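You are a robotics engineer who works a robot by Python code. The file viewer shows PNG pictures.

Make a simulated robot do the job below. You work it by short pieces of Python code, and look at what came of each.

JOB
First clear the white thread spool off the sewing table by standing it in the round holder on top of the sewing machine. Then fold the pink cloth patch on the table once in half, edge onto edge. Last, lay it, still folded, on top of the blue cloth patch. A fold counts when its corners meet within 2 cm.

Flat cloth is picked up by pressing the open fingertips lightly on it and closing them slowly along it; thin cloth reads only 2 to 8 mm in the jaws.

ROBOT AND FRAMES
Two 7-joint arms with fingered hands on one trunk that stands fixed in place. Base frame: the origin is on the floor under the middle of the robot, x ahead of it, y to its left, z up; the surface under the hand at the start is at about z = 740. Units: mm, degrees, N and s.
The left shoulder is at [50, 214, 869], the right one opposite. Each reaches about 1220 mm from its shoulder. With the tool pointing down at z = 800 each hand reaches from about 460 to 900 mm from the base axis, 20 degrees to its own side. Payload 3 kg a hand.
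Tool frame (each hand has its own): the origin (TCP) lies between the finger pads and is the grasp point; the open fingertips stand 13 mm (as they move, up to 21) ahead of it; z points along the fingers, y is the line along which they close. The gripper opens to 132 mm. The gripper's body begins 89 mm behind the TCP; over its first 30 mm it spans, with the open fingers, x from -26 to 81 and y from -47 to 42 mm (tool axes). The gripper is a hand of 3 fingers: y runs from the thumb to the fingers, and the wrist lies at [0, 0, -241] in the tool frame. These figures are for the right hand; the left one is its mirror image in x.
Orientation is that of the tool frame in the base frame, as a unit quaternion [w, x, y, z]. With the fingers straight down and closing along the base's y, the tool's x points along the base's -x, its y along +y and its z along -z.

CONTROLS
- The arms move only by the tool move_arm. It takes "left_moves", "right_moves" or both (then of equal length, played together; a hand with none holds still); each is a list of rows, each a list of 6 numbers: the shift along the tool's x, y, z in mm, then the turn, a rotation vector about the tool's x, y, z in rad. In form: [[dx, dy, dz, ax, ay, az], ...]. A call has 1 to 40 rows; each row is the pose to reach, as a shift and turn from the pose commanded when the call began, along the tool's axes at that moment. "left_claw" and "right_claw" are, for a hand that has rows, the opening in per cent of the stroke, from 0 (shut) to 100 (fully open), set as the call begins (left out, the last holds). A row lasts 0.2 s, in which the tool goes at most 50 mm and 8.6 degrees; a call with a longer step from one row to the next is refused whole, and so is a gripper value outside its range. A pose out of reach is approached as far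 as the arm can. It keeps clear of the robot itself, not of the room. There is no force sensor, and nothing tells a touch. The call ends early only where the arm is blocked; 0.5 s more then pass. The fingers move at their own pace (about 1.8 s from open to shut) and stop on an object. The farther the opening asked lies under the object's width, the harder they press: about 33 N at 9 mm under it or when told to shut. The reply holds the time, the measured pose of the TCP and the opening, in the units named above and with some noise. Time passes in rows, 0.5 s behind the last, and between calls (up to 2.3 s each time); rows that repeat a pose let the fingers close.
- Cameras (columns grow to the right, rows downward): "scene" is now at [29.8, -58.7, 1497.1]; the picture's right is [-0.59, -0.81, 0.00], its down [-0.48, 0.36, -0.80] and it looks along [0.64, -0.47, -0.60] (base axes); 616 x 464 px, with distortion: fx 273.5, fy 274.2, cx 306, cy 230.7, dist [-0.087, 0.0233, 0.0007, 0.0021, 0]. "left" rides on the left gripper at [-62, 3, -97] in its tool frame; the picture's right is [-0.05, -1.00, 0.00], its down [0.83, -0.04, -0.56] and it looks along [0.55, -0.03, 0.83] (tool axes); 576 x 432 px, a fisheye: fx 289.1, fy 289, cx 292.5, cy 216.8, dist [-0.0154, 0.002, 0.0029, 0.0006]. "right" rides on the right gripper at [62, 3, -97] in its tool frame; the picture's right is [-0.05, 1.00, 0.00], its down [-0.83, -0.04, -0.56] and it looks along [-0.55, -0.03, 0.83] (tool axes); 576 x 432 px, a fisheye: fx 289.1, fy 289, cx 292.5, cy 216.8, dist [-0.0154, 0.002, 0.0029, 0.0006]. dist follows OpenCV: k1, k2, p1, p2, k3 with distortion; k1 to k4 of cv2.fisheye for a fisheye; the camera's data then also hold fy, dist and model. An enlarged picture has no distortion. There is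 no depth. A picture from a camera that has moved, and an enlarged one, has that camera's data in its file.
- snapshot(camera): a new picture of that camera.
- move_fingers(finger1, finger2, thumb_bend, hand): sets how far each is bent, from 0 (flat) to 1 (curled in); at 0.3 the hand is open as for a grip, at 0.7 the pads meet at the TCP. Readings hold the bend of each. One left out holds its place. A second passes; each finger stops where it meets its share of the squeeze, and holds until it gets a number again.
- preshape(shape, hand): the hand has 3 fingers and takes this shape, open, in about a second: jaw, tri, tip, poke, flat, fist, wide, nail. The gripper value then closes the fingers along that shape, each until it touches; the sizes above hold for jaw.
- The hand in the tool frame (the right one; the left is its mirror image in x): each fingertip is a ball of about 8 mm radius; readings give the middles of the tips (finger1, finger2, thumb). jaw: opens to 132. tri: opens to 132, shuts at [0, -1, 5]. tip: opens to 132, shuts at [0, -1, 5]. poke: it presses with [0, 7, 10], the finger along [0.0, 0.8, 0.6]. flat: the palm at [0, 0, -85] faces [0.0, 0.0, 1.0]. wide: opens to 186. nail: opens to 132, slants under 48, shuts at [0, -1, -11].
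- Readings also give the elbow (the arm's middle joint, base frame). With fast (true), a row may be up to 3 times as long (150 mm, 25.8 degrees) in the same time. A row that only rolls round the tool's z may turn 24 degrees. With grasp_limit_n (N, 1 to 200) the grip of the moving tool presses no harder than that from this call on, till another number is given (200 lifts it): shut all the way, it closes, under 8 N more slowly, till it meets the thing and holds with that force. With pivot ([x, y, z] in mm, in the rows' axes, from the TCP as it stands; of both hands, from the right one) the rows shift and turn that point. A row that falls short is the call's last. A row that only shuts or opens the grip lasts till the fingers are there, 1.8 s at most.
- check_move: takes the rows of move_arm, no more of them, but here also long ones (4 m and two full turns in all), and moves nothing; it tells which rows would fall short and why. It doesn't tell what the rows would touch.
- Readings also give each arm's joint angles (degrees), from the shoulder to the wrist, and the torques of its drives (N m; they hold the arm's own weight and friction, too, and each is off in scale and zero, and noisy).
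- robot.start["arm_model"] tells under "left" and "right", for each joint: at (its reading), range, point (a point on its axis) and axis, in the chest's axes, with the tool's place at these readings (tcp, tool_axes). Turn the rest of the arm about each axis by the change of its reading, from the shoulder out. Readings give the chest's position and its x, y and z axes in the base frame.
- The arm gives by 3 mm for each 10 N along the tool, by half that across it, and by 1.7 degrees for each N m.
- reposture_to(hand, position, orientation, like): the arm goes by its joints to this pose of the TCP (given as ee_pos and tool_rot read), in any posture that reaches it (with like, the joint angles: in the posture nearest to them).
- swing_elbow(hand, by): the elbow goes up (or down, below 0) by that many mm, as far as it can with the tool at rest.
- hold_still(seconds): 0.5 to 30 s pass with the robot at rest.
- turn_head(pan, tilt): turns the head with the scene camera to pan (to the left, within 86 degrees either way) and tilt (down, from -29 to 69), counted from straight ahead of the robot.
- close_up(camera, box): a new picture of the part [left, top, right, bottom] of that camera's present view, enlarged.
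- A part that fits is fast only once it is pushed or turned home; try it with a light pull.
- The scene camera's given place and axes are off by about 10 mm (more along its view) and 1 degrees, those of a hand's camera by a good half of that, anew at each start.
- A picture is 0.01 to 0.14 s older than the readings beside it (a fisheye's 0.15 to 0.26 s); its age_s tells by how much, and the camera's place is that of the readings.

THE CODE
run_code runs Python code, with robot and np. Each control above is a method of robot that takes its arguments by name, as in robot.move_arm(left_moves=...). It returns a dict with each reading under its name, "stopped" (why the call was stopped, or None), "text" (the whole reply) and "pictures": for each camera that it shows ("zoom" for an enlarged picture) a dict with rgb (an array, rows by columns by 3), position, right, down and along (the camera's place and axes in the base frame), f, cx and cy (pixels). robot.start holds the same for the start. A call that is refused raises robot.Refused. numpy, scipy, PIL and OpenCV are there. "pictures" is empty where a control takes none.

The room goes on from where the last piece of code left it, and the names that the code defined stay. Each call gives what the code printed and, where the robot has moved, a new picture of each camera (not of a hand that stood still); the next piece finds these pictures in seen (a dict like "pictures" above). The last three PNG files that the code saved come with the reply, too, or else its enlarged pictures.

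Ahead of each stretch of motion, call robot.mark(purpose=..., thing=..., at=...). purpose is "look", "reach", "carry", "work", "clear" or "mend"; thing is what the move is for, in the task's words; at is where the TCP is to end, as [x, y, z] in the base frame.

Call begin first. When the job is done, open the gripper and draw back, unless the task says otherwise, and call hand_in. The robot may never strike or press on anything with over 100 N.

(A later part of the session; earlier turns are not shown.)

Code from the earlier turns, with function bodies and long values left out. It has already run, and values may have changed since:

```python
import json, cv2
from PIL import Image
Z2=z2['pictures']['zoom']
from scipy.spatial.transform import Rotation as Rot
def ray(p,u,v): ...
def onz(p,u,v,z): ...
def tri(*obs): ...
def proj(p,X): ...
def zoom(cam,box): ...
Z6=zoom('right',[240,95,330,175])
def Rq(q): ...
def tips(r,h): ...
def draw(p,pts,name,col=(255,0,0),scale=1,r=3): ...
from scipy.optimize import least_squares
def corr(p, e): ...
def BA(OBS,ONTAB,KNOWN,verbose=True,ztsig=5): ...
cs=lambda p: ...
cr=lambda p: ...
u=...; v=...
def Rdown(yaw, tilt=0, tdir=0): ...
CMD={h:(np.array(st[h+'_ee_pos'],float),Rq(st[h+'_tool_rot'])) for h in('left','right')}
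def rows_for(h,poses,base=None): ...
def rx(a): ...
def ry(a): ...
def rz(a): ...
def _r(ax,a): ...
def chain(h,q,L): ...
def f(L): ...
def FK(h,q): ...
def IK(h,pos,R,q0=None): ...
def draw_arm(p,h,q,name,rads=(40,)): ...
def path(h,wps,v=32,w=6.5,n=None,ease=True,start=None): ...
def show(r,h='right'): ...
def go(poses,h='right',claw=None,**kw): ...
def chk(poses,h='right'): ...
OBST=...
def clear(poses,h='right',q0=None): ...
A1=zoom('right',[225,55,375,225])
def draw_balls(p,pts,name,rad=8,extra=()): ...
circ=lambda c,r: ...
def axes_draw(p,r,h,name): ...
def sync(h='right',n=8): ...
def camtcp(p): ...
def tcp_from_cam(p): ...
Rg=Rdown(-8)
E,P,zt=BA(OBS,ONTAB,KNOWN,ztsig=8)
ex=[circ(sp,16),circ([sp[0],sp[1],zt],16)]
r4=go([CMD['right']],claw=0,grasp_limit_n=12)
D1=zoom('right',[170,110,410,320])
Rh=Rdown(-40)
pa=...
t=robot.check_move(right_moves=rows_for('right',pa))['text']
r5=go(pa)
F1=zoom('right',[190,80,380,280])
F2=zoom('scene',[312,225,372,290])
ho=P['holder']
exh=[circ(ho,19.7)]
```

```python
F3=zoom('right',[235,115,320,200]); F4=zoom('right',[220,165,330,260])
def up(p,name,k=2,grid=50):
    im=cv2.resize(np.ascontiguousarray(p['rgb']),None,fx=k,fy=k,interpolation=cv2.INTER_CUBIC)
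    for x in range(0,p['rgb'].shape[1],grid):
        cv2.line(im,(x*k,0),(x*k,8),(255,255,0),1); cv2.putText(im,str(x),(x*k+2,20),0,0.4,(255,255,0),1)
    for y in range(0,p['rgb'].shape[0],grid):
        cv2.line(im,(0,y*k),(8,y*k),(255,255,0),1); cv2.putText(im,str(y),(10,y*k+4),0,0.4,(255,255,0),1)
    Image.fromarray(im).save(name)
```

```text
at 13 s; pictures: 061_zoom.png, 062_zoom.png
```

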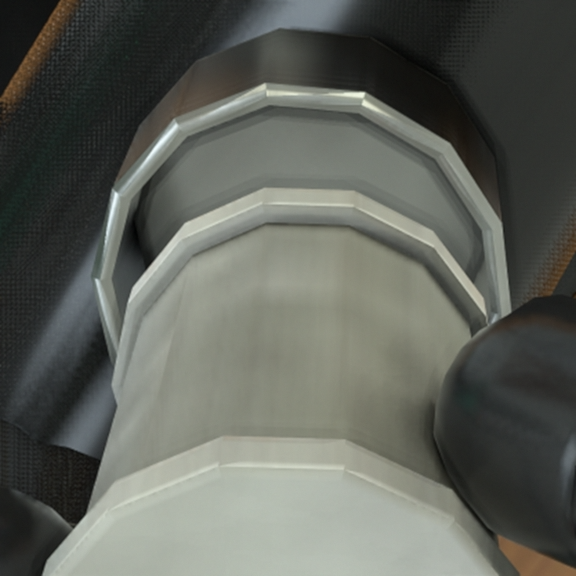

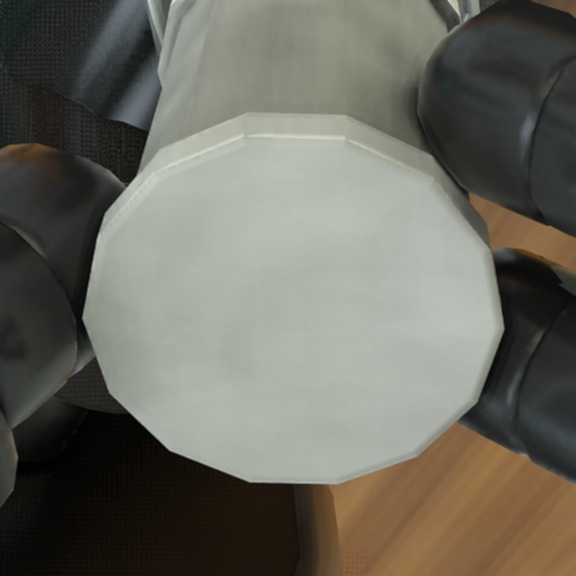

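```python
def fitpoly(p,uv,rad=None,z=None,N=14,free_tilt=False):
    uv=np.array(uv,float); k=np.arange(len(uv))
    z0=z if z is not None else 1000
    best=None
    for sgn in(1,-1):
        def mk(x):
            r=rad if rad is not None else x[2]; zz=z if z is not None else x[2]
            a=x[3]+sgn*k*2*np.pi/N; pts=np.stack([r*np.cos(a),r*np.sin(a),0*a],1)
            if free_tilt: pts=Rot.from_rotvec(np.radians([x[4],x[5],0])).apply(pts)
            return pts+[x[0],x[1],zz]
        for a0 in(0,1.5,3,4.5):
            c=onz(p,*uv.mean(0),z0)
            s=least_squares(lambda x:(proj(p,mk(x))-uv).ravel(),[c[0],c[1],z0 if z is None else 18,a0]+([0,0] if free_tilt else []))
            if best is None or s.cost<best.cost: best=s
    return np.round(best.x,2).tolist(),round(float(np.sqrt(2*best.cost/uv.size)),2)
# sizes from the far views
print('holder r',[np.linalg.norm(onz(cr(Z6),*a,P['holder'][2])-onz(cr(Z6),*b,P['holder'][2]))/2 for a,b in [((286,208),(291,403)),((191,287),(384,324)),((191,324),(383,284))]])
print('spool r',[np.linalg.norm(onz(cr(A1),*a,788)-onz(cr(A1),*b,788))/2 for a,b in [((212,277),(319,282)),((260,223),(272,333))]])
hv=[(93,279),(114,190),(175,121),(266,83),(365,92),(450,145),(500,222),(510,310)]
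bv=[(131,292),(186,224),(264,187),(355,190),(434,232),(486,300)]
tv=[(247,135),(346,138),(434,180),(490,250),(504,328),(478,402),(418,456),(336,484),(251,482),(170,451),(109,392),(83,316),(101,234),(161,170)]
for r in (19.7,20,20.3): print('holder',r,fitpoly(cr(F3),hv,rad=r))
for r in (15.7,16,16.3): print('bottom',r,fitpoly(cr(F3),bv,rad=r),'top',fitpoly(cr(F4),tv,rad=r),fitpoly(cr(F4),tv,rad=r,free_tilt=True))
```

```text
holder r [np.float64(20.444834485901403), np.float64(20.349953911991584), np.float64(20.459864935593213)]
spool r [np.float64(15.92268178094993), np.float64(16.29083686449986)]
holder 19.7 ([485.11, -360.45, 1315.62, 5.46], 1.05)
holder 20 ([485.9, -359.83, 1318.11, 5.46], 1.05)
holder 20.3 ([380.01, -443.32, 984.63, 2.32], 1.05)
bottom 15.7 ([385.22, -441.06, 1014.68, 1.93], 1.22) top ([386.12, -441.31, 1062.26, 1.02], 2.3) ([385.66, -441.72, 1061.32, 1.02, -0.71, 2.42], 1.17)
bottom 16 ([384.3, -441.82, 1012.04, 1.93], 1.22) top ([385.22, -442.08, 1060.53, 1.02], 2.3) ([384.75, -442.49, 1059.58, 1.02, -0.71, 2.42], 1.17)
bottom 16.3 ([383.38, -442.58, 1009.41, 1.93], 1.22) top ([384.32, -442.84, 1058.8, 1.02], 2.3) ([383.84, -443.26, 1057.83, 2.7, 49.95, -170.3], 1.17)
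at 13 s; pictures: none, as the robot has not moved
```

```python
p0=CMD['right'][0].copy()
tgt=p0+[-4.2,-1.4,-22]
pa=path('right',[(p0+[-3.6,-1.2,-10],Rh),(tgt,Rh)],n=4)
r6=go(pa)
G1=zoom('right',[235,120,320,205]); G2=zoom('right',[220,165,330,260]); print(tcp_from_cam(G1)[0])
```

```text
t 14.5 stopped None pos [377.6, -440.9, 1029.8] cmd [ 376.8 -441.4 1030. ] rot err [0.21, 0.1, 0.16]
 width 22.2 tips [[11.5, 20.1, 4.7], [-12.4, 18.6, 5.1], [0.0, -19.6, 4.1]] bend [0.63, 0.64, 0.63]
 tips base [[400.4, -444.9, 1025.0], [383.9, -462.3, 1024.6], [362.5, -428.3, 1025.8]]
 q [40.5, 0.4, -7.3, 27.4, 15.7, 23.3, -5.9] tau [-0.07, -10.52, 1.59, -2.9, -0.09, -0.11, 0.08]
[ 376.9 -440.1 1029.8]
at 14 s; pictures: scene, right, 064_zoom.png, 065_zoom.png
```

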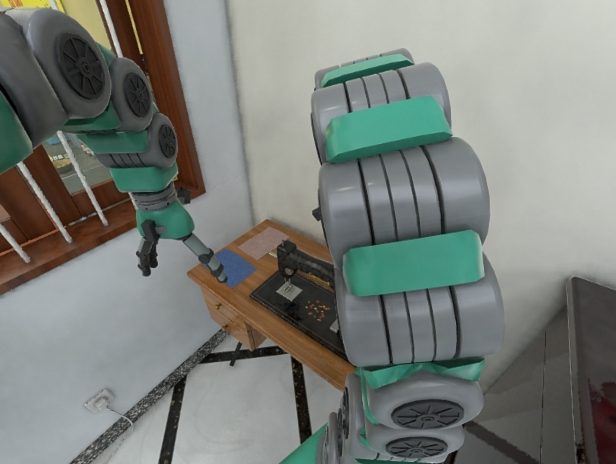

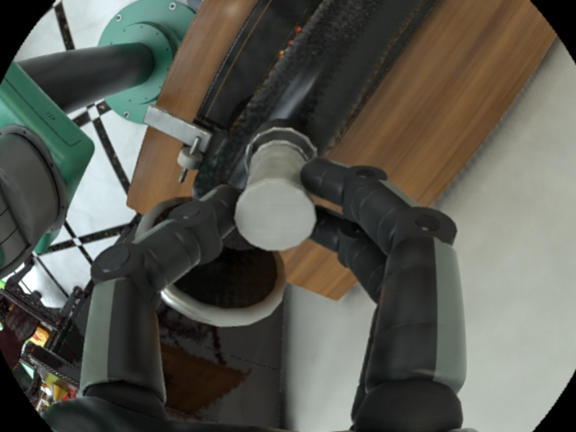

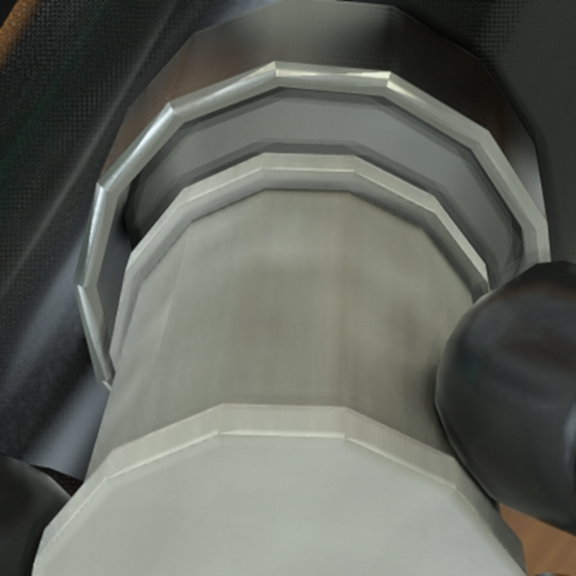

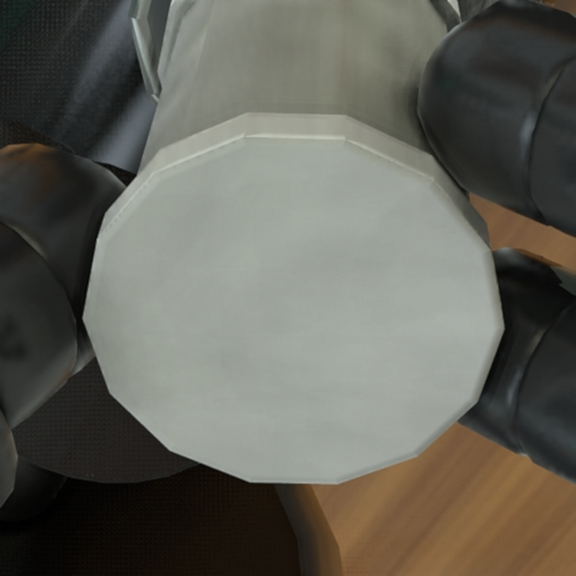

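```python
hv=[(101,383),(77,286),(98,184),(169,103),(275,61),(391,71),(488,130),(545,219)]
bv=[(131,256),(186,188),(264,153),(355,156),(434,198),(486,265)]
h_=fitpoly(cr(G1),hv,rad=20.4); b_=fitpoly(cr(G1),bv,rad=16.1); print(h_,b_)
print('holder foot',[ (z,proj(cr(G1),[h_[0][0]+20.4*np.cos(np.radians(50)),h_[0][1]+20.4*np.sin(np.radians(50)),z])[0]) for z in (970,966,962,958)])
# floor edge (far side) in the start view
hc=np.array([381.2,-440.1]); dirv=np.array([0.5431,-0.6304]); dirv/=np.linalg.norm(dirv)
for d in (0,14,16,18,20,22): print(d,proj(cr(Z6),[*(hc+18.0*dirv),986.8-d])[0], proj(cr(Z6),[*(hc-20.2*dirv),986.8-d])[0])
```

```text
([380.37, -441.12, 985.79, 2.77], 1.06) ([378.45, -442.2, 988.3, 1.93], 1.03)
holder foot [(970, array([311.8,   5.6])), (966, array([314.1,  -6.6])), (962, array([316.3, -18.3])), (958, array([318.4, -29.6]))]
0 [287.3 388.7] [285.7 205.5]
14 [289.6 365.9] [288.2 187.4]
16 [290.  362.8] [288.6 184.9]
18 [290.3 359.7] [288.9 182.4]
20 [290.6 356.6] [289.3 179.9]
22 [290.9 353.6] [289.6 177.5]
at 14 s; pictures: none, as the robot has not moved
```

```python
p0=CMD['right'][0].copy()
d=np.array([1.4,0.6,0])
robot.mark(purpose='carry',thing='white thread spool',at=(p0+d+[0,0,-19.5]).tolist())
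r7=go([(p0+d+[0,0,z],Rh) for z in (-0.5,-3,-7,-12,-16.5,-19.5)])
G3=zoom('right',[230,110,330,210]); print(tcp_from_cam(G3)[0])
```

```text
t 16.0 stopped None pos [380.4, -438.9, 1022.4] cmd [ 378.2 -440.8 1010.5] rot err [0.1, -0.21, 0.05]
 width 25.3 tips [[11.4, 17.9, 4.3], [-12.5, 15.4, 2.8], [0.3, -22.8, 3.6]] bend [0.65, 0.66, 0.62]
 tips base [[401.5, -441.6, 1018.2], [384.2, -458.4, 1019.6], [363.1, -424.0, 1018.8]]
 q [39.9, 0.5, -7.3, 27.8, 16.0, 22.7, -5.7] tau [3.35, 25.81, -3.2, 29.7, -2.45, -1.25, 0.06]
[ 379.2 -437.8 1021.6]
at 16 s; pictures: scene, right, 068_zoom.png
```

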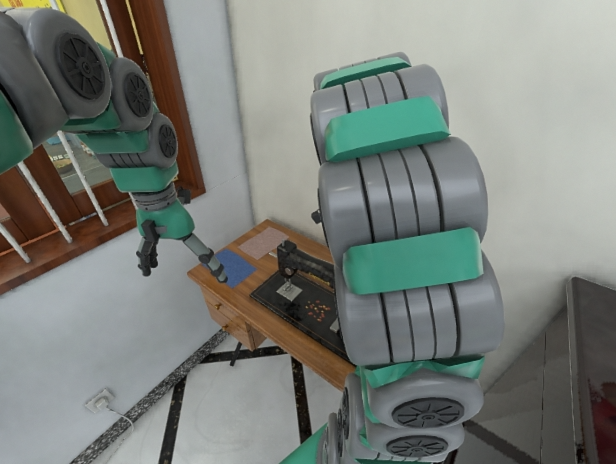

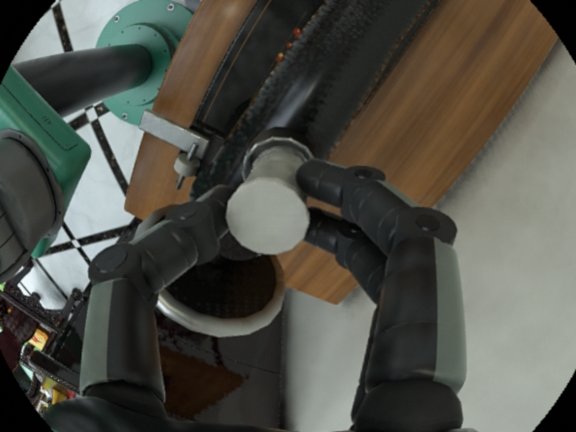

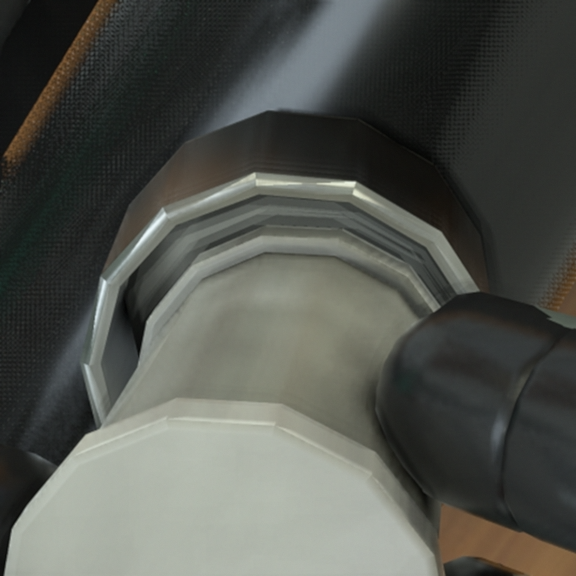

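```python
G4=zoom('right',[215,165,325,265]); G5=zoom('right',[240,125,320,190])
```

```text
at 16 s; pictures: 070_zoom.png, 071_zoom.png
```

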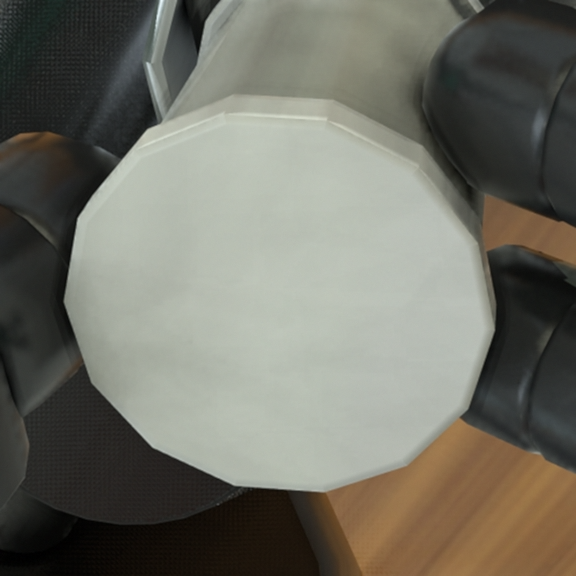

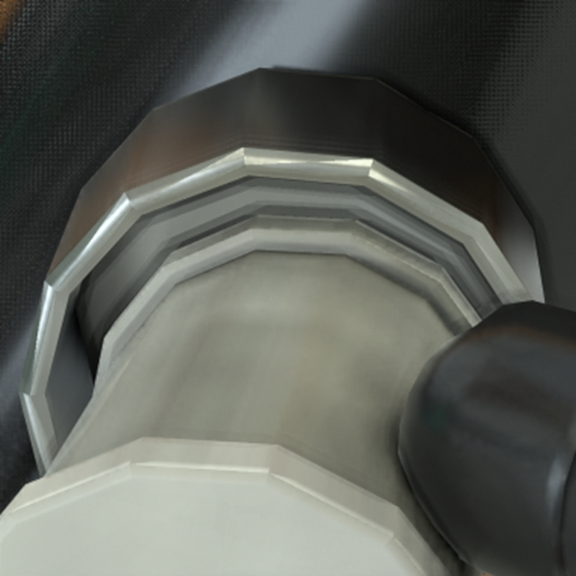

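```python
hv=[(20,392),(46,283),(127,193),(244,148),(374,159),(478,220),(538,310)]
bv=[(104,341),(165,260),(255,217),(358,219),(443,266)]
tv=[(226,114),(327,118),(418,167),(478,240),(496,327),(468,408),(406,467),(324,492),(236,486),(152,446),(91,382),(64,300),(79,217),(141,148)]
h_=fitpoly(cr(G5),hv[:-1],rad=20.4); b_=fitpoly(cr(G5),bv,rad=16.1); t_=fitpoly(cr(G4),tv,rad=16.1,free_tilt=True); print(h_,b_,t_)
print(fitpoly(cr(G5),hv[:-1],rad=20.4,free_tilt=True),fitpoly(cr(G5),bv,rad=16.1,free_tilt=True))
tv0=[(247,135),(346,138),(434,180),(490,250),(504,328),(478,402),(418,456),(336,484),(251,482),(170,451),(109,392),(83,316),(101,234),(161,170)]
print('before',fitpoly(cr(G2),tv0,rad=16.1,free_tilt=True))
print('foot ring',fitpoly(cr(G5),[(82,189),(155,108),(261,68),(377,79),(473,135),(534,215)],rad=20.4))
```

```text
([380.61, -440.72, 985.17, 2.32], 1.65) ([382.02, -441.25, 988.74, 1.95], 2.85) ([380.7, -436.84, 1032.83, -1.56, -180.87, 49.48], 1.29)
([380.04, -440.89, 983.68, 2.3, 2.41, 2.82], 0.79) ([382.24, -440.95, 992.01, 1.9, -8.43, 23.94], 0.92)
before ([379.41, -442.42, 1037.6, 1.02, -0.89, 2.51], 1.17)
foot ring ([380.59, -440.91, 964.48, 1.88], 2.98)
at 16 s; pictures: none, as the robot has not moved
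```

```python
p0=CMD['right'][0].copy()
robot.mark(purpose='mend',thing='white thread spool',at=(p0+[0.3,1.6,16.5]).tolist())
r8=go([(p0+np.array(d),Rh) for d in ([0,0,6],[0,0,12],[0.1,0.6,15.5],[0.3,1.6,16.5])])
H1=zoom('right',[240,125,320,190]); H2=zoom('right',[215,165,325,265]); print(tcp_from_cam(H1)[0])
```

```text
t 17.1 stopped None pos [377.5, -440.7, 1025.9] cmd [ 378.5 -439.2 1027. ] rot err [0.26, -0.01, 0.16]
 width 23.2 tips [[12.6, 19.0, 4.5], [-11.7, 19.1, 4.8], [-0.1, -20.8, 3.8]] bend [0.63, 0.64, 0.63]
 tips base [[400.2, -443.2, 1021.4], [384.7, -461.9, 1021.0], [361.5, -427.4, 1022.2]]
 q [40.3, 0.5, -7.2, 27.6, 15.6, 23.0, -5.7] tau [-0.83, -9.46, 1.08, -3.55, -0.01, -0.14, 0.02]
[ 377.  -440.2 1026.3]
at 17 s; pictures: scene, right, 073_zoom.png, 074_zoom.png
```

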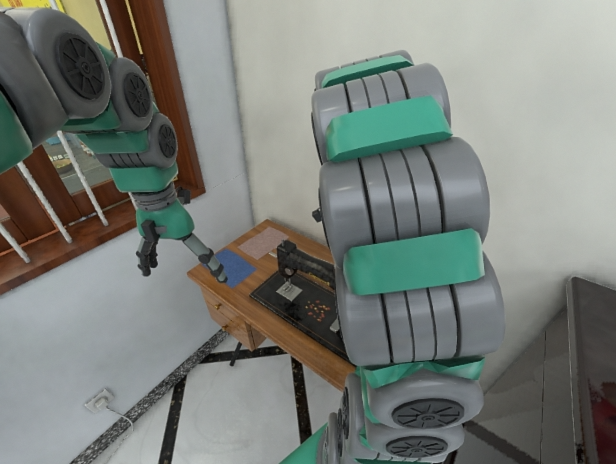

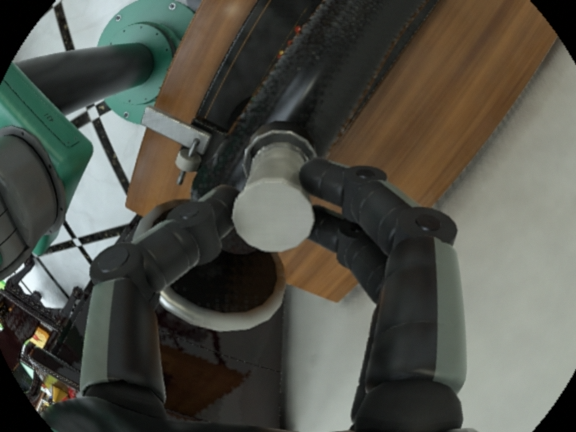

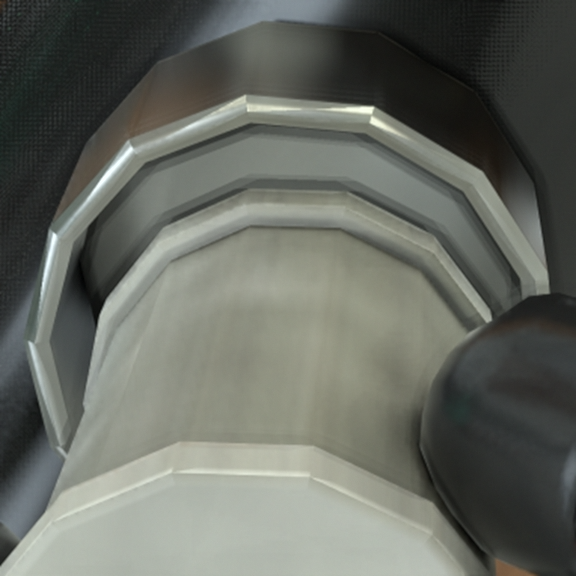

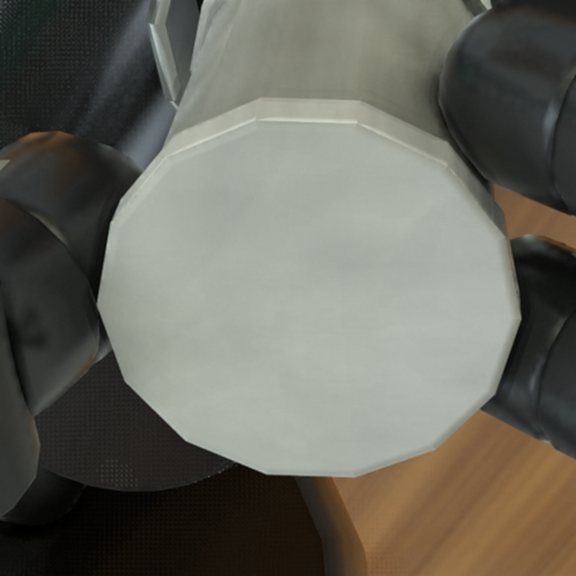

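```python
hv=[(56,452),(27,341),(51,233),(131,141),(246,95),(374,107),(479,169),(543,262)]
bv=[(103,305),(162,229),(251,189),(351,192),(437,238),(492,309)]
tv=[(257,120),(358,123),(447,166),(506,237),(521,318),(496,393),(438,448),(355,477),(270,475),(187,442),(125,381),(97,304),(114,221),(171,155)]
def fitspool(pb,bv,pt,tv,c0,a0b,a0t,rad=16.1):
    bv=np.array(bv,float);tv=np.array(tv,float)
    def mk(x,n,a0,h,r):
        a=a0-np.arange(n)*2*np.pi/14; pts=np.stack([r*np.cos(a),r*np.sin(a),0*a+h],1)
        return Rot.from_rotvec(np.radians([x[3],x[4],0])).apply(pts)+x[:3]
    s=least_squares(lambda x:np.r_[(proj(pb,mk(x,len(bv),x[5],0,rad))-bv).ravel(),(proj(pt,mk(x,len(tv),x[6],x[7],rad))-tv).ravel()*0.7],[*c0,0,0,a0b,a0t,49])
    return np.round(s.x,2).tolist(),round(float(np.sqrt(2*s.cost/len(s.fun))),2)
print(fitpoly(cr(H1),hv,rad=20.4),fitpoly(cr(H1),hv,rad=20.4,free_tilt=True))
print(fitpoly(cr(H1),bv,rad=16.1),fitspool(cr(H1),bv,cr(H2),tv,[379,-442,985],1.93,1.02))
for z in (984,985,986,987): print(z,fitpoly(cr(H1),hv,z=z),fitpoly(cr(H1),bv,z=z))
```

```text
([379.96, -441.2, 986.03, 2.78], 2.45) ([379.54, -441.4, 984.91, 2.77, 1.37, 3.11], 1.52)
([379.08, -442.83, 987.98, 1.94], 1.81) ([378.87, -443.02, 987.67, -2.18, 1.04, 1.94, 1.03, 48.51], 1.35)
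984 ([379.26, -441.78, 20.69, 2.78], 2.45) ([377.67, -444.02, -16.56, -1.21], 1.81)
985 ([379.61, -441.49, 20.55, 2.78], 2.45) ([378.02, -443.72, -16.44, 5.08], 1.81)
986 ([379.95, -441.21, -20.4, -0.36], 2.45) ([378.38, -443.42, -16.33, 5.08], 1.81)
987 ([380.29, -440.92, 20.26, 2.78], 2.45) ([378.73, -443.12, 16.21, 1.94], 1.81)
at 17 s; pictures: none, as the robot has not moved
```

```python
p0=CMD['right'][0].copy()
r9=go([(p0+np.array(d),Rh) for d in ([0.7,1.1,0.7],[1.3,2.1,0.7])])
H1=zoom('right',[240,125,320,190]); print(tcp_from_cam(H1)[0])
```

```text
t 17.7 stopped None pos [379.7, -437.7, 1028.1] cmd [ 379.8 -437.1 1027.7] rot err [0.21, 0.1, 0.16]
 width 23.3 tips [[12.6, 19.0, 4.5], [-11.7, 19.1, 4.8], [-0.1, -20.8, 3.8]] bend [0.63, 0.64, 0.63]
 tips base [[402.4, -440.2, 1023.6], [386.9, -458.9, 1023.2], [363.7, -424.4, 1024.4]]
 q [40.0, 0.4, -7.3, 27.6, 15.8, 23.1, -5.5] tau [-0.79, -8.58, 1.53, -3.44, 0.03, -0.2, 0.03]
[ 377.7 -438.8 1027.6]
at 18 s; pictures: scene, 077_zoom.png
```

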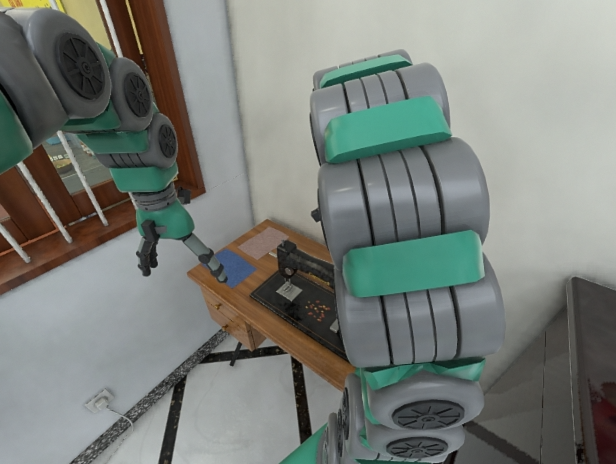

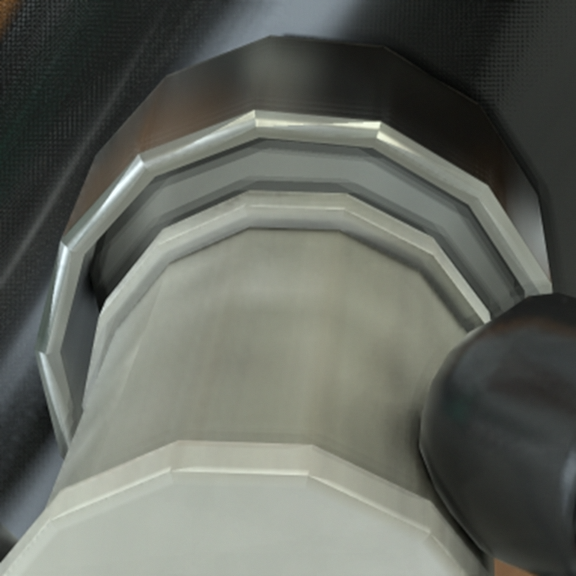

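```python
p0=CMD['right'][0].copy()
robot.mark(purpose='carry',thing='white thread spool',at=(p0+[0.6,0.2,-17]).tolist())
r10=go([(p0+np.array([0.6,0.2,z]),Rh) for z in (-1,-3,-5.5,-7.5)])
H1=zoom('right',[240,125,320,200]); print(tcp_from_cam(H1)[0])
```

```text
t 18.8 stopped None pos [380.9, -438.0, 1025.4] cmd [ 380.4 -436.9 1020.2] rot err [0.21, 0.1, 0.16]
 width 24.7 tips [[12.6, 19.0, 4.5], [-11.7, 19.1, 4.8], [0.7, -20.7, 3.7]] bend [0.64, 0.64, 0.62]
 tips base [[403.6, -440.5, 1020.9], [388.1, -459.2, 1020.5], [365.4, -424.2, 1021.8]]
 q [39.8, 0.6, -7.3, 27.6, 15.8, 22.9, -5.4] tau [-2.49, 5.67, 1.84, 8.67, 1.36, 0.31, 0.05]
[ 381.1 -437.5 1023.5]
at 19 s; pictures: scene, right, 080_zoom.png
```

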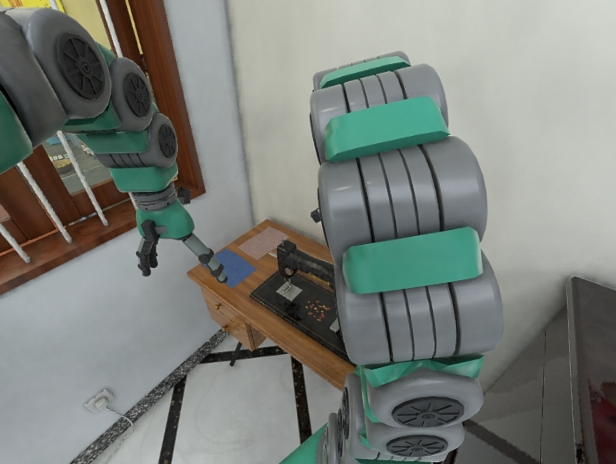

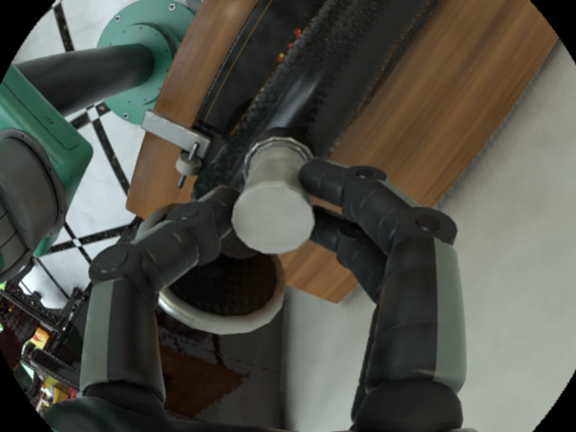

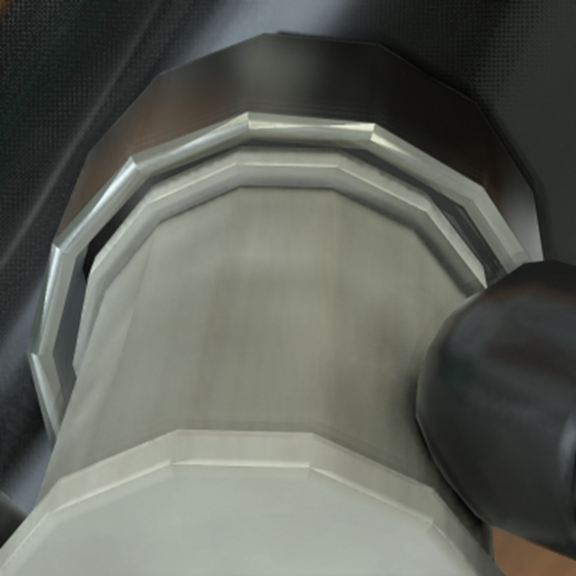

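```python
def force(r,tau0,h='right',at=None):
    q=np.array(r[h+'_joint angles']); J=np.zeros((7,3)); p,R,_=FK(h,q); at=np.zeros(3) if at is None else np.array(at,float)
    for i in range(7):
        dq=q.copy(); dq[i]+=0.01; p2,R2,_=FK(h,dq); J[i]=((p2+R2@at)-(p+R@at))/np.radians(0.01)/1000
    d=np.array(r[h+'_joint torques'])-np.array(tau0); sig=np.array([.4,.6,.4,.5,.1,.1,.1])
    F=np.linalg.lstsq(-J/sig[:,None],d/sig,rcond=None)[0]; return F,(-J@F-d)
tau0=np.mean([r[ 'right_joint torques'] for r in (r5,r6,r8,r9)],0)
print(force(r7,tau0,at=[0,0,40]),force(r10,tau0,at=[0,0,40]))
H3=zoom('right',[215,165,325,265])
hv=[(31,353),(55,244),(134,158),(248,113),(375,124),(481,185),(538,270)]
bv=[(91,263),(150,187),(239,148),(339,151),(426,198),(484,268)]
print(fitpoly(cr(H1),hv[:-1],rad=20.4),fitpoly(cr(H1),bv,rad=16.1))
for z in (980,983,985): print(z,fitpoly(cr(H1),hv[:-1],z=z),fitpoly(cr(H1),bv,z=z))
im=Z2['rgb'][125:235,285:390]; Image.fromarray(cv2.resize(im,None,fx=6,fy=6,interpolation=cv2.INTER_CUBIC)).save('a.png'); Image.fromarray(H3['rgb']).save('b.png')
```

```text
(array([ 1.9,  8. , 30.5]), array([-0.9,  0.2, -0.7, -0.2, -0. ,  0. , -0. ])) (array([-3.6, -2.1, 13.1]), array([ 0.4,  0. ,  0.5,  0. , -0. , -0. , -0. ]))
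([381.93, -441.07, 984.4, 2.32], 0.75) ([383.17, -439.08, 985.83, 1.93], 1.5)
980 ([380.34, -442.41, 21.04, 2.32], 0.75) ([381.09, -440.79, -16.77, -1.21], 1.5)
983 ([381.42, -441.5, -20.6, -0.82], 0.75) ([382.16, -439.91, -16.43, -1.21], 1.5)
985 ([382.14, -440.89, -20.31, -0.82], 0.75) ([382.87, -439.32, -16.2, -1.21], 1.5)
at 19 s; pictures: a.png, b.png
```

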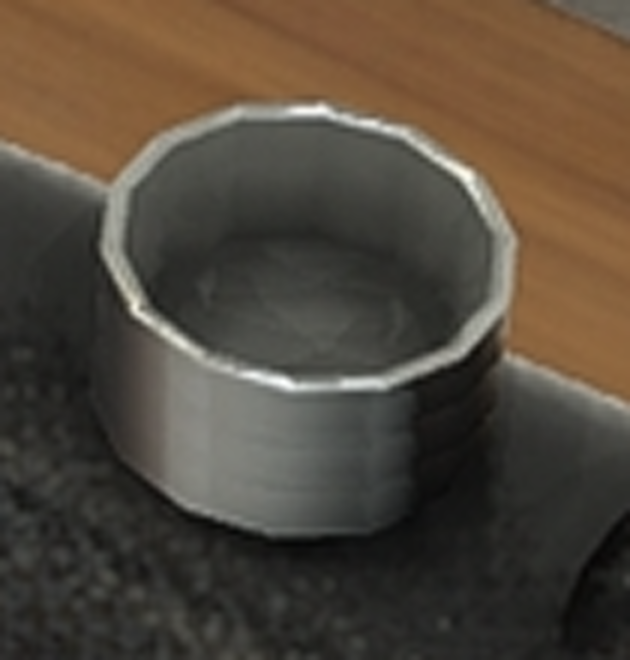

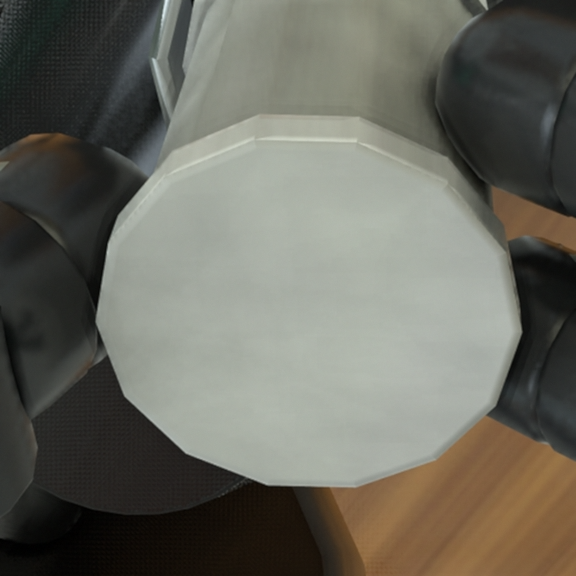

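```python
p0=CMD['right'][0].copy()
robot.mark(purpose='mend',thing='white thread spool',at=(p0+[-0.9,-1.7,1.8]).tolist())
r11=go([(p0+np.array(d),Rh) for d in ([-0.2,-0.4,2.5],[-0.6,-1.1,3.3],[-0.9,-1.7,3.3],[-0.9,-1.7,1.8])])
print(force(r11,tau0,at=[0,0,40])[0])
H1=zoom('right',[240,125,320,200]); print(tcp_from_cam(H1)[0])
```

```text
t 19.8 stopped None pos [380.5, -438.4, 1025.7] cmd [ 379.5 -438.6 1022. ] rot err [0.26, -0.01, 0.16]
 width 24.7 tips [[12.6, 19.0, 4.5], [-11.7, 19.1, 4.8], [0.2, -20.9, 4.3]] bend [0.64, 0.64, 0.62]
 tips base [[403.2, -440.9, 1021.2], [387.7, -459.6, 1020.8], [364.6, -424.8, 1021.5]]
 q [40.0, 0.6, -7.2, 27.6, 15.7, 22.9, -5.5] tau [-0.65, -0.87, 0.89, 5.58, -0.15, 0.5, -0.01]
[0.1 0.3 7.6]
[ 380.3 -438.3 1024.3]
at 20 s; pictures: scene, 084_zoom.png
```

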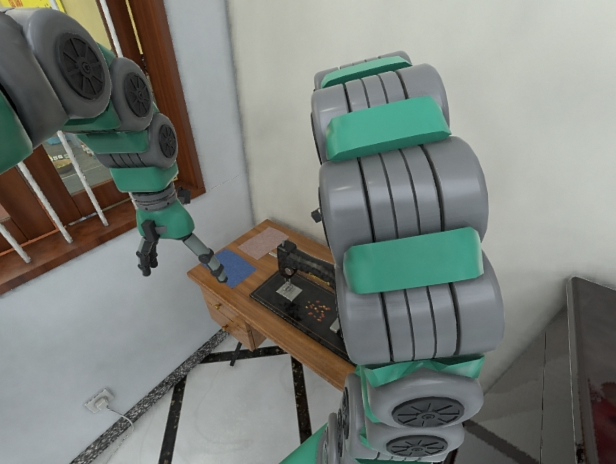

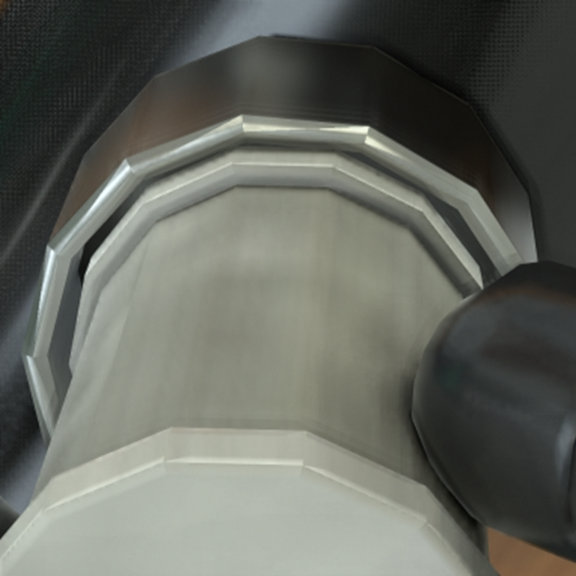

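```python
p0=CMD['right'][0].copy()
r12=go([(p0+np.array(d),Rh) for d in ([-0.2,-0.3,2.2],[-0.6,-1.0,2.6],[-0.9,-1.5,2.2],[-0.9,-1.5,0.5],[-0.8,-1.3,-1.5])])
print(force(r12,tau0,at=[0,0,40])[0])
H1=zoom('right',[240,125,320,200]); print(tcp_from_cam(H1)[0])
```

```text
t 21.1 stopped None pos [379.9, -440.8, 1022.8] cmd [ 378.7 -439.9 1020.5] rot err [0.41, -0.06, 0.16]
 width 24.7 tips [[11.8, 17.4, 4.1], [-12.3, 17.3, 4.8], [0.2, -20.9, 4.3]] bend [0.64, 0.65, 0.62]
 tips base [[400.8, -442.9, 1018.7], [385.3, -461.3, 1017.9], [364.0, -427.2, 1018.6]]
 q [40.2, 0.6, -7.0, 27.6, 15.4, 22.9, -5.7] tau [-0.72, 3.18, 1.17, 8.96, 0.36, 0.9, -0.05]
[-0.9 -0.7 11. ]
[ 377.8 -440.9 1023. ]
at 21 s; pictures: scene, 087_zoom.png
```

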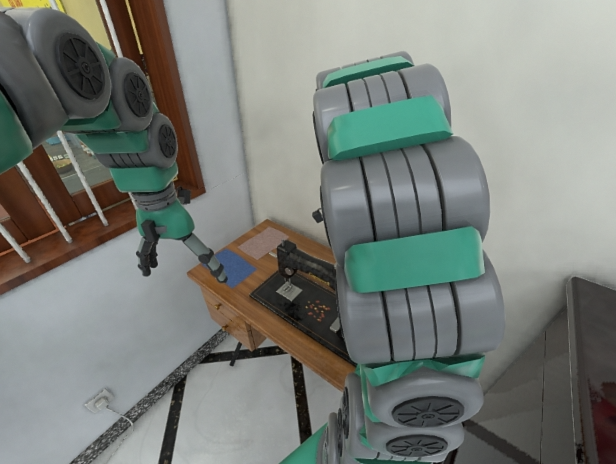

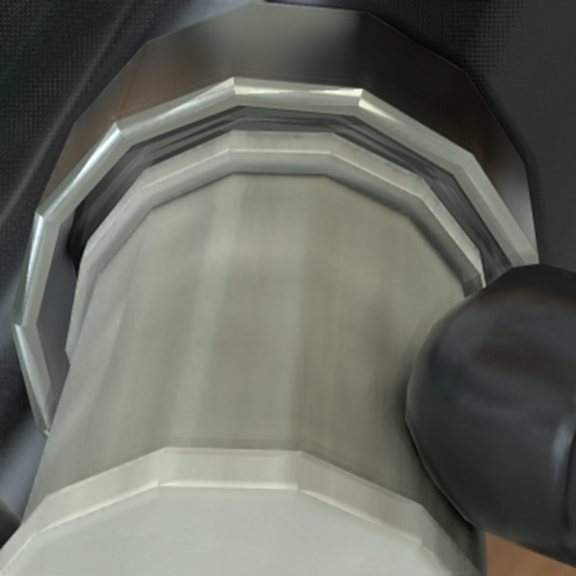

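```python
hv=[(45,433),(14,325),(36,213),(115,122),(233,78),(362,88),(473,152),(536,245)]
bv=[(86,245),(142,171),(230,130),(331,133),(418,179),(477,246)]
print(fitpoly(cr(H1),hv,rad=20.4),fitpoly(cr(H1),bv,rad=16.1))
for z in (980,983,985): print(z,fitpoly(cr(H1),hv,z=z),fitpoly(cr(H1),bv,z=z))
H2=zoom('right',[215,165,325,265])
robot.mark(purpose='look',thing='white thread spool',at=CMD['right'][0].tolist())
rh=robot.turn_head(pan=-10,tilt=36.8); S1=rh['pictures']['scene']
u,v=proj(cs(S1),[380,-441,995])[0]; print(u,v,S1['position'])
J1=zoom('scene',[int(u-30),int(v-30),int(u+30),int(v+25)])
```

```text
([380.01, -441.69, 985.09, 2.78], 1.9) ([380.04, -441.49, 983.83, 1.94], 1.64)
980 ([378.21, -443.15, 21.14, 2.78], 1.9) ([378.7, -442.56, 16.54, 1.94], 1.64)
983 ([379.27, -442.29, 20.71, 2.78], 1.9) ([379.75, -441.72, 16.19, 1.94], 1.64)
985 ([379.98, -441.72, 20.41, 2.78], 1.9) ([380.45, -441.15, -15.97, 5.09], 1.64)
Traceback (most recent call last):
  File "code40", line 8, in <module>
    rh=robot.turn_head(pan=-10,tilt=36.8); S1=rh['pictures']['scene']
                                              ~~~~~~~~~~~~~~^^^^^^^^^
KeyError: 'scene'
at 22 s; pictures: scene, 089_zoom.png
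```

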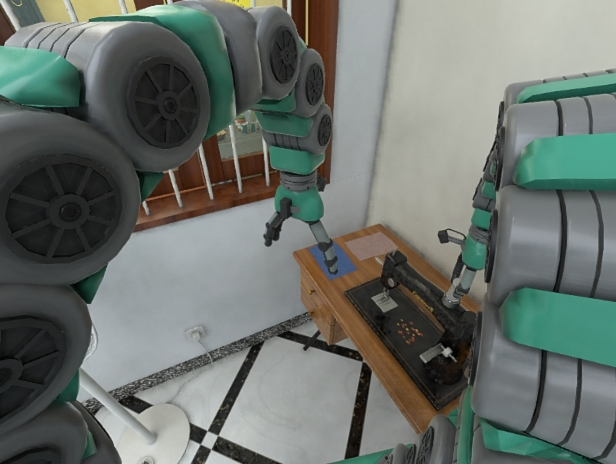

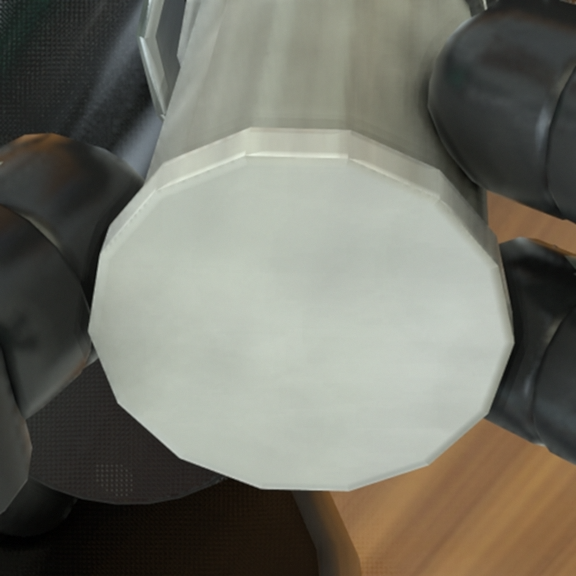

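```python
S1=seen['scene']; print(S1['position'])
J1=zoom('scene',[428,262,482,322])
im=J1['rgb']; print(im.shape)
Image.fromarray(cv2.resize(im[130:400,170:440],None,fx=3,fy=3,interpolation=cv2.INTER_CUBIC)).save('a.png'); Image.fromarray(im).save('b.png')
```

```text
[  47.5  -17.  1497.1]
(462, 616, 3)
at 22 s; pictures: a.png, b.png
```

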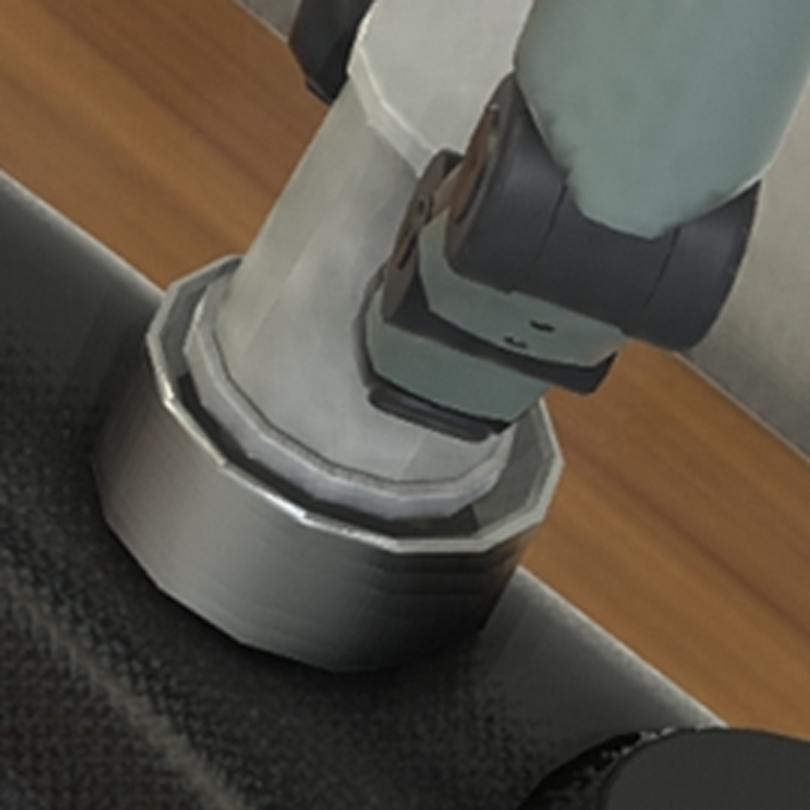

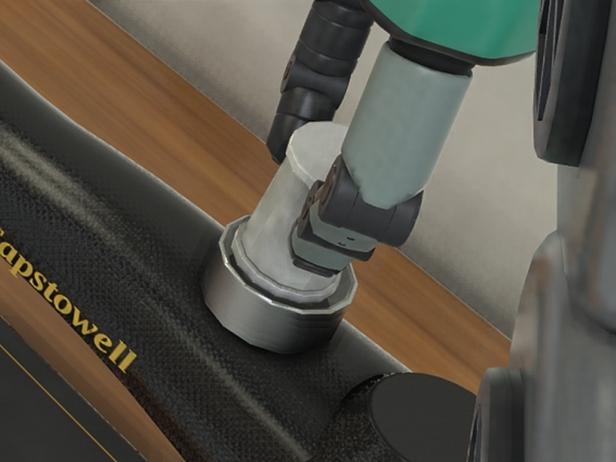

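```python
tv=[(245,155),(347,157),(437,197),(499,265),(514,342),(489,414),(429,464),(347,491),(260,489),(178,457),(117,403),(88,330),(104,249),(160,189)]
print(fitspool(cr(H1),bv,cr(H2),tv,[380,-441,984],1.94,1.02))
fs=fitspool(cr(H1),bv,cr(H2),tv,[380,-441,984],1.94,1.02)[0]
# overlay on the scene zoom after aligning the rim
a2=lambda x,y:(170+(x+.5)/3-.5,130+(y+.5)/3-.5)
rimv=[a2(*p) for p in [(172,290),(146,338),(160,397),(219,467),(303,520),(395,552),(478,552),(541,520),(564,462)]]
hs=fitpoly(cs(J1),rimv,z=985); print('rim (scene)',hs)
footb=[a2(*p) for p in [(187,361),(202,410),(253,461),(322,503),(394,519),(457,512),(497,485)]]
for z in (983,984,985,986): print(z,fitpoly(cs(J1),footb,z=z))
```

```text
([379.99, -441.51, 983.32, 1.31, -1.15, 1.94, 1.03, 50.52], 1.3)
rim (scene) ([383.16, -441.38, -20.36, 3.65], 0.78)
983 ([384.72, -442.33, 15.95, 1.06], 0.48)
984 ([384.03, -441.52, 15.92, 1.06], 0.48)
985 ([383.34, -440.71, 15.89, 1.06], 0.48)
986 ([382.66, -439.9, 15.86, 1.06], 0.48)
at 22 s; pictures: none, as the robot has not moved
```

```python
bv7=[(104,341),(165,260),(255,217),(358,219),(443,266)]
tv7=[(226,114),(327,118),(418,167),(478,240),(496,327),(468,408),(406,467),(324,492),(236,486),(152,446),(91,382),(64,300),(79,217),(141,148)]
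print('r7',fitspool(cr(G5),bv7,cr(G4),tv7,[380,-441,984],1.94,1.02))
bv10=[(91,263),(150,187),(239,148),(339,151),(426,198),(484,268)]
Image.fromarray(cv2.resize(G5['rgb'][120:420,0:576],None,fx=2,fy=2,interpolation=cv2.INTER_CUBIC)).save('a.png')
Image.fromarray(cv2.resize(H1['rgb'][50:460,0:576],None,fx=2,fy=2,interpolation=cv2.INTER_CUBIC)).save('b.png')
Image.fromarray(cv2.resize(Z6['rgb'][170:420,170:410],None,fx=4,fy=4,interpolation=cv2.INTER_CUBIC)).save('c.png')
```

```text
r7 ([381.78, -441.51, 988.87, -6.6, -0.43, 1.96, 1.03, 45.62], 2.17)
at 22 s; pictures: a.png, b.png, c.png
```

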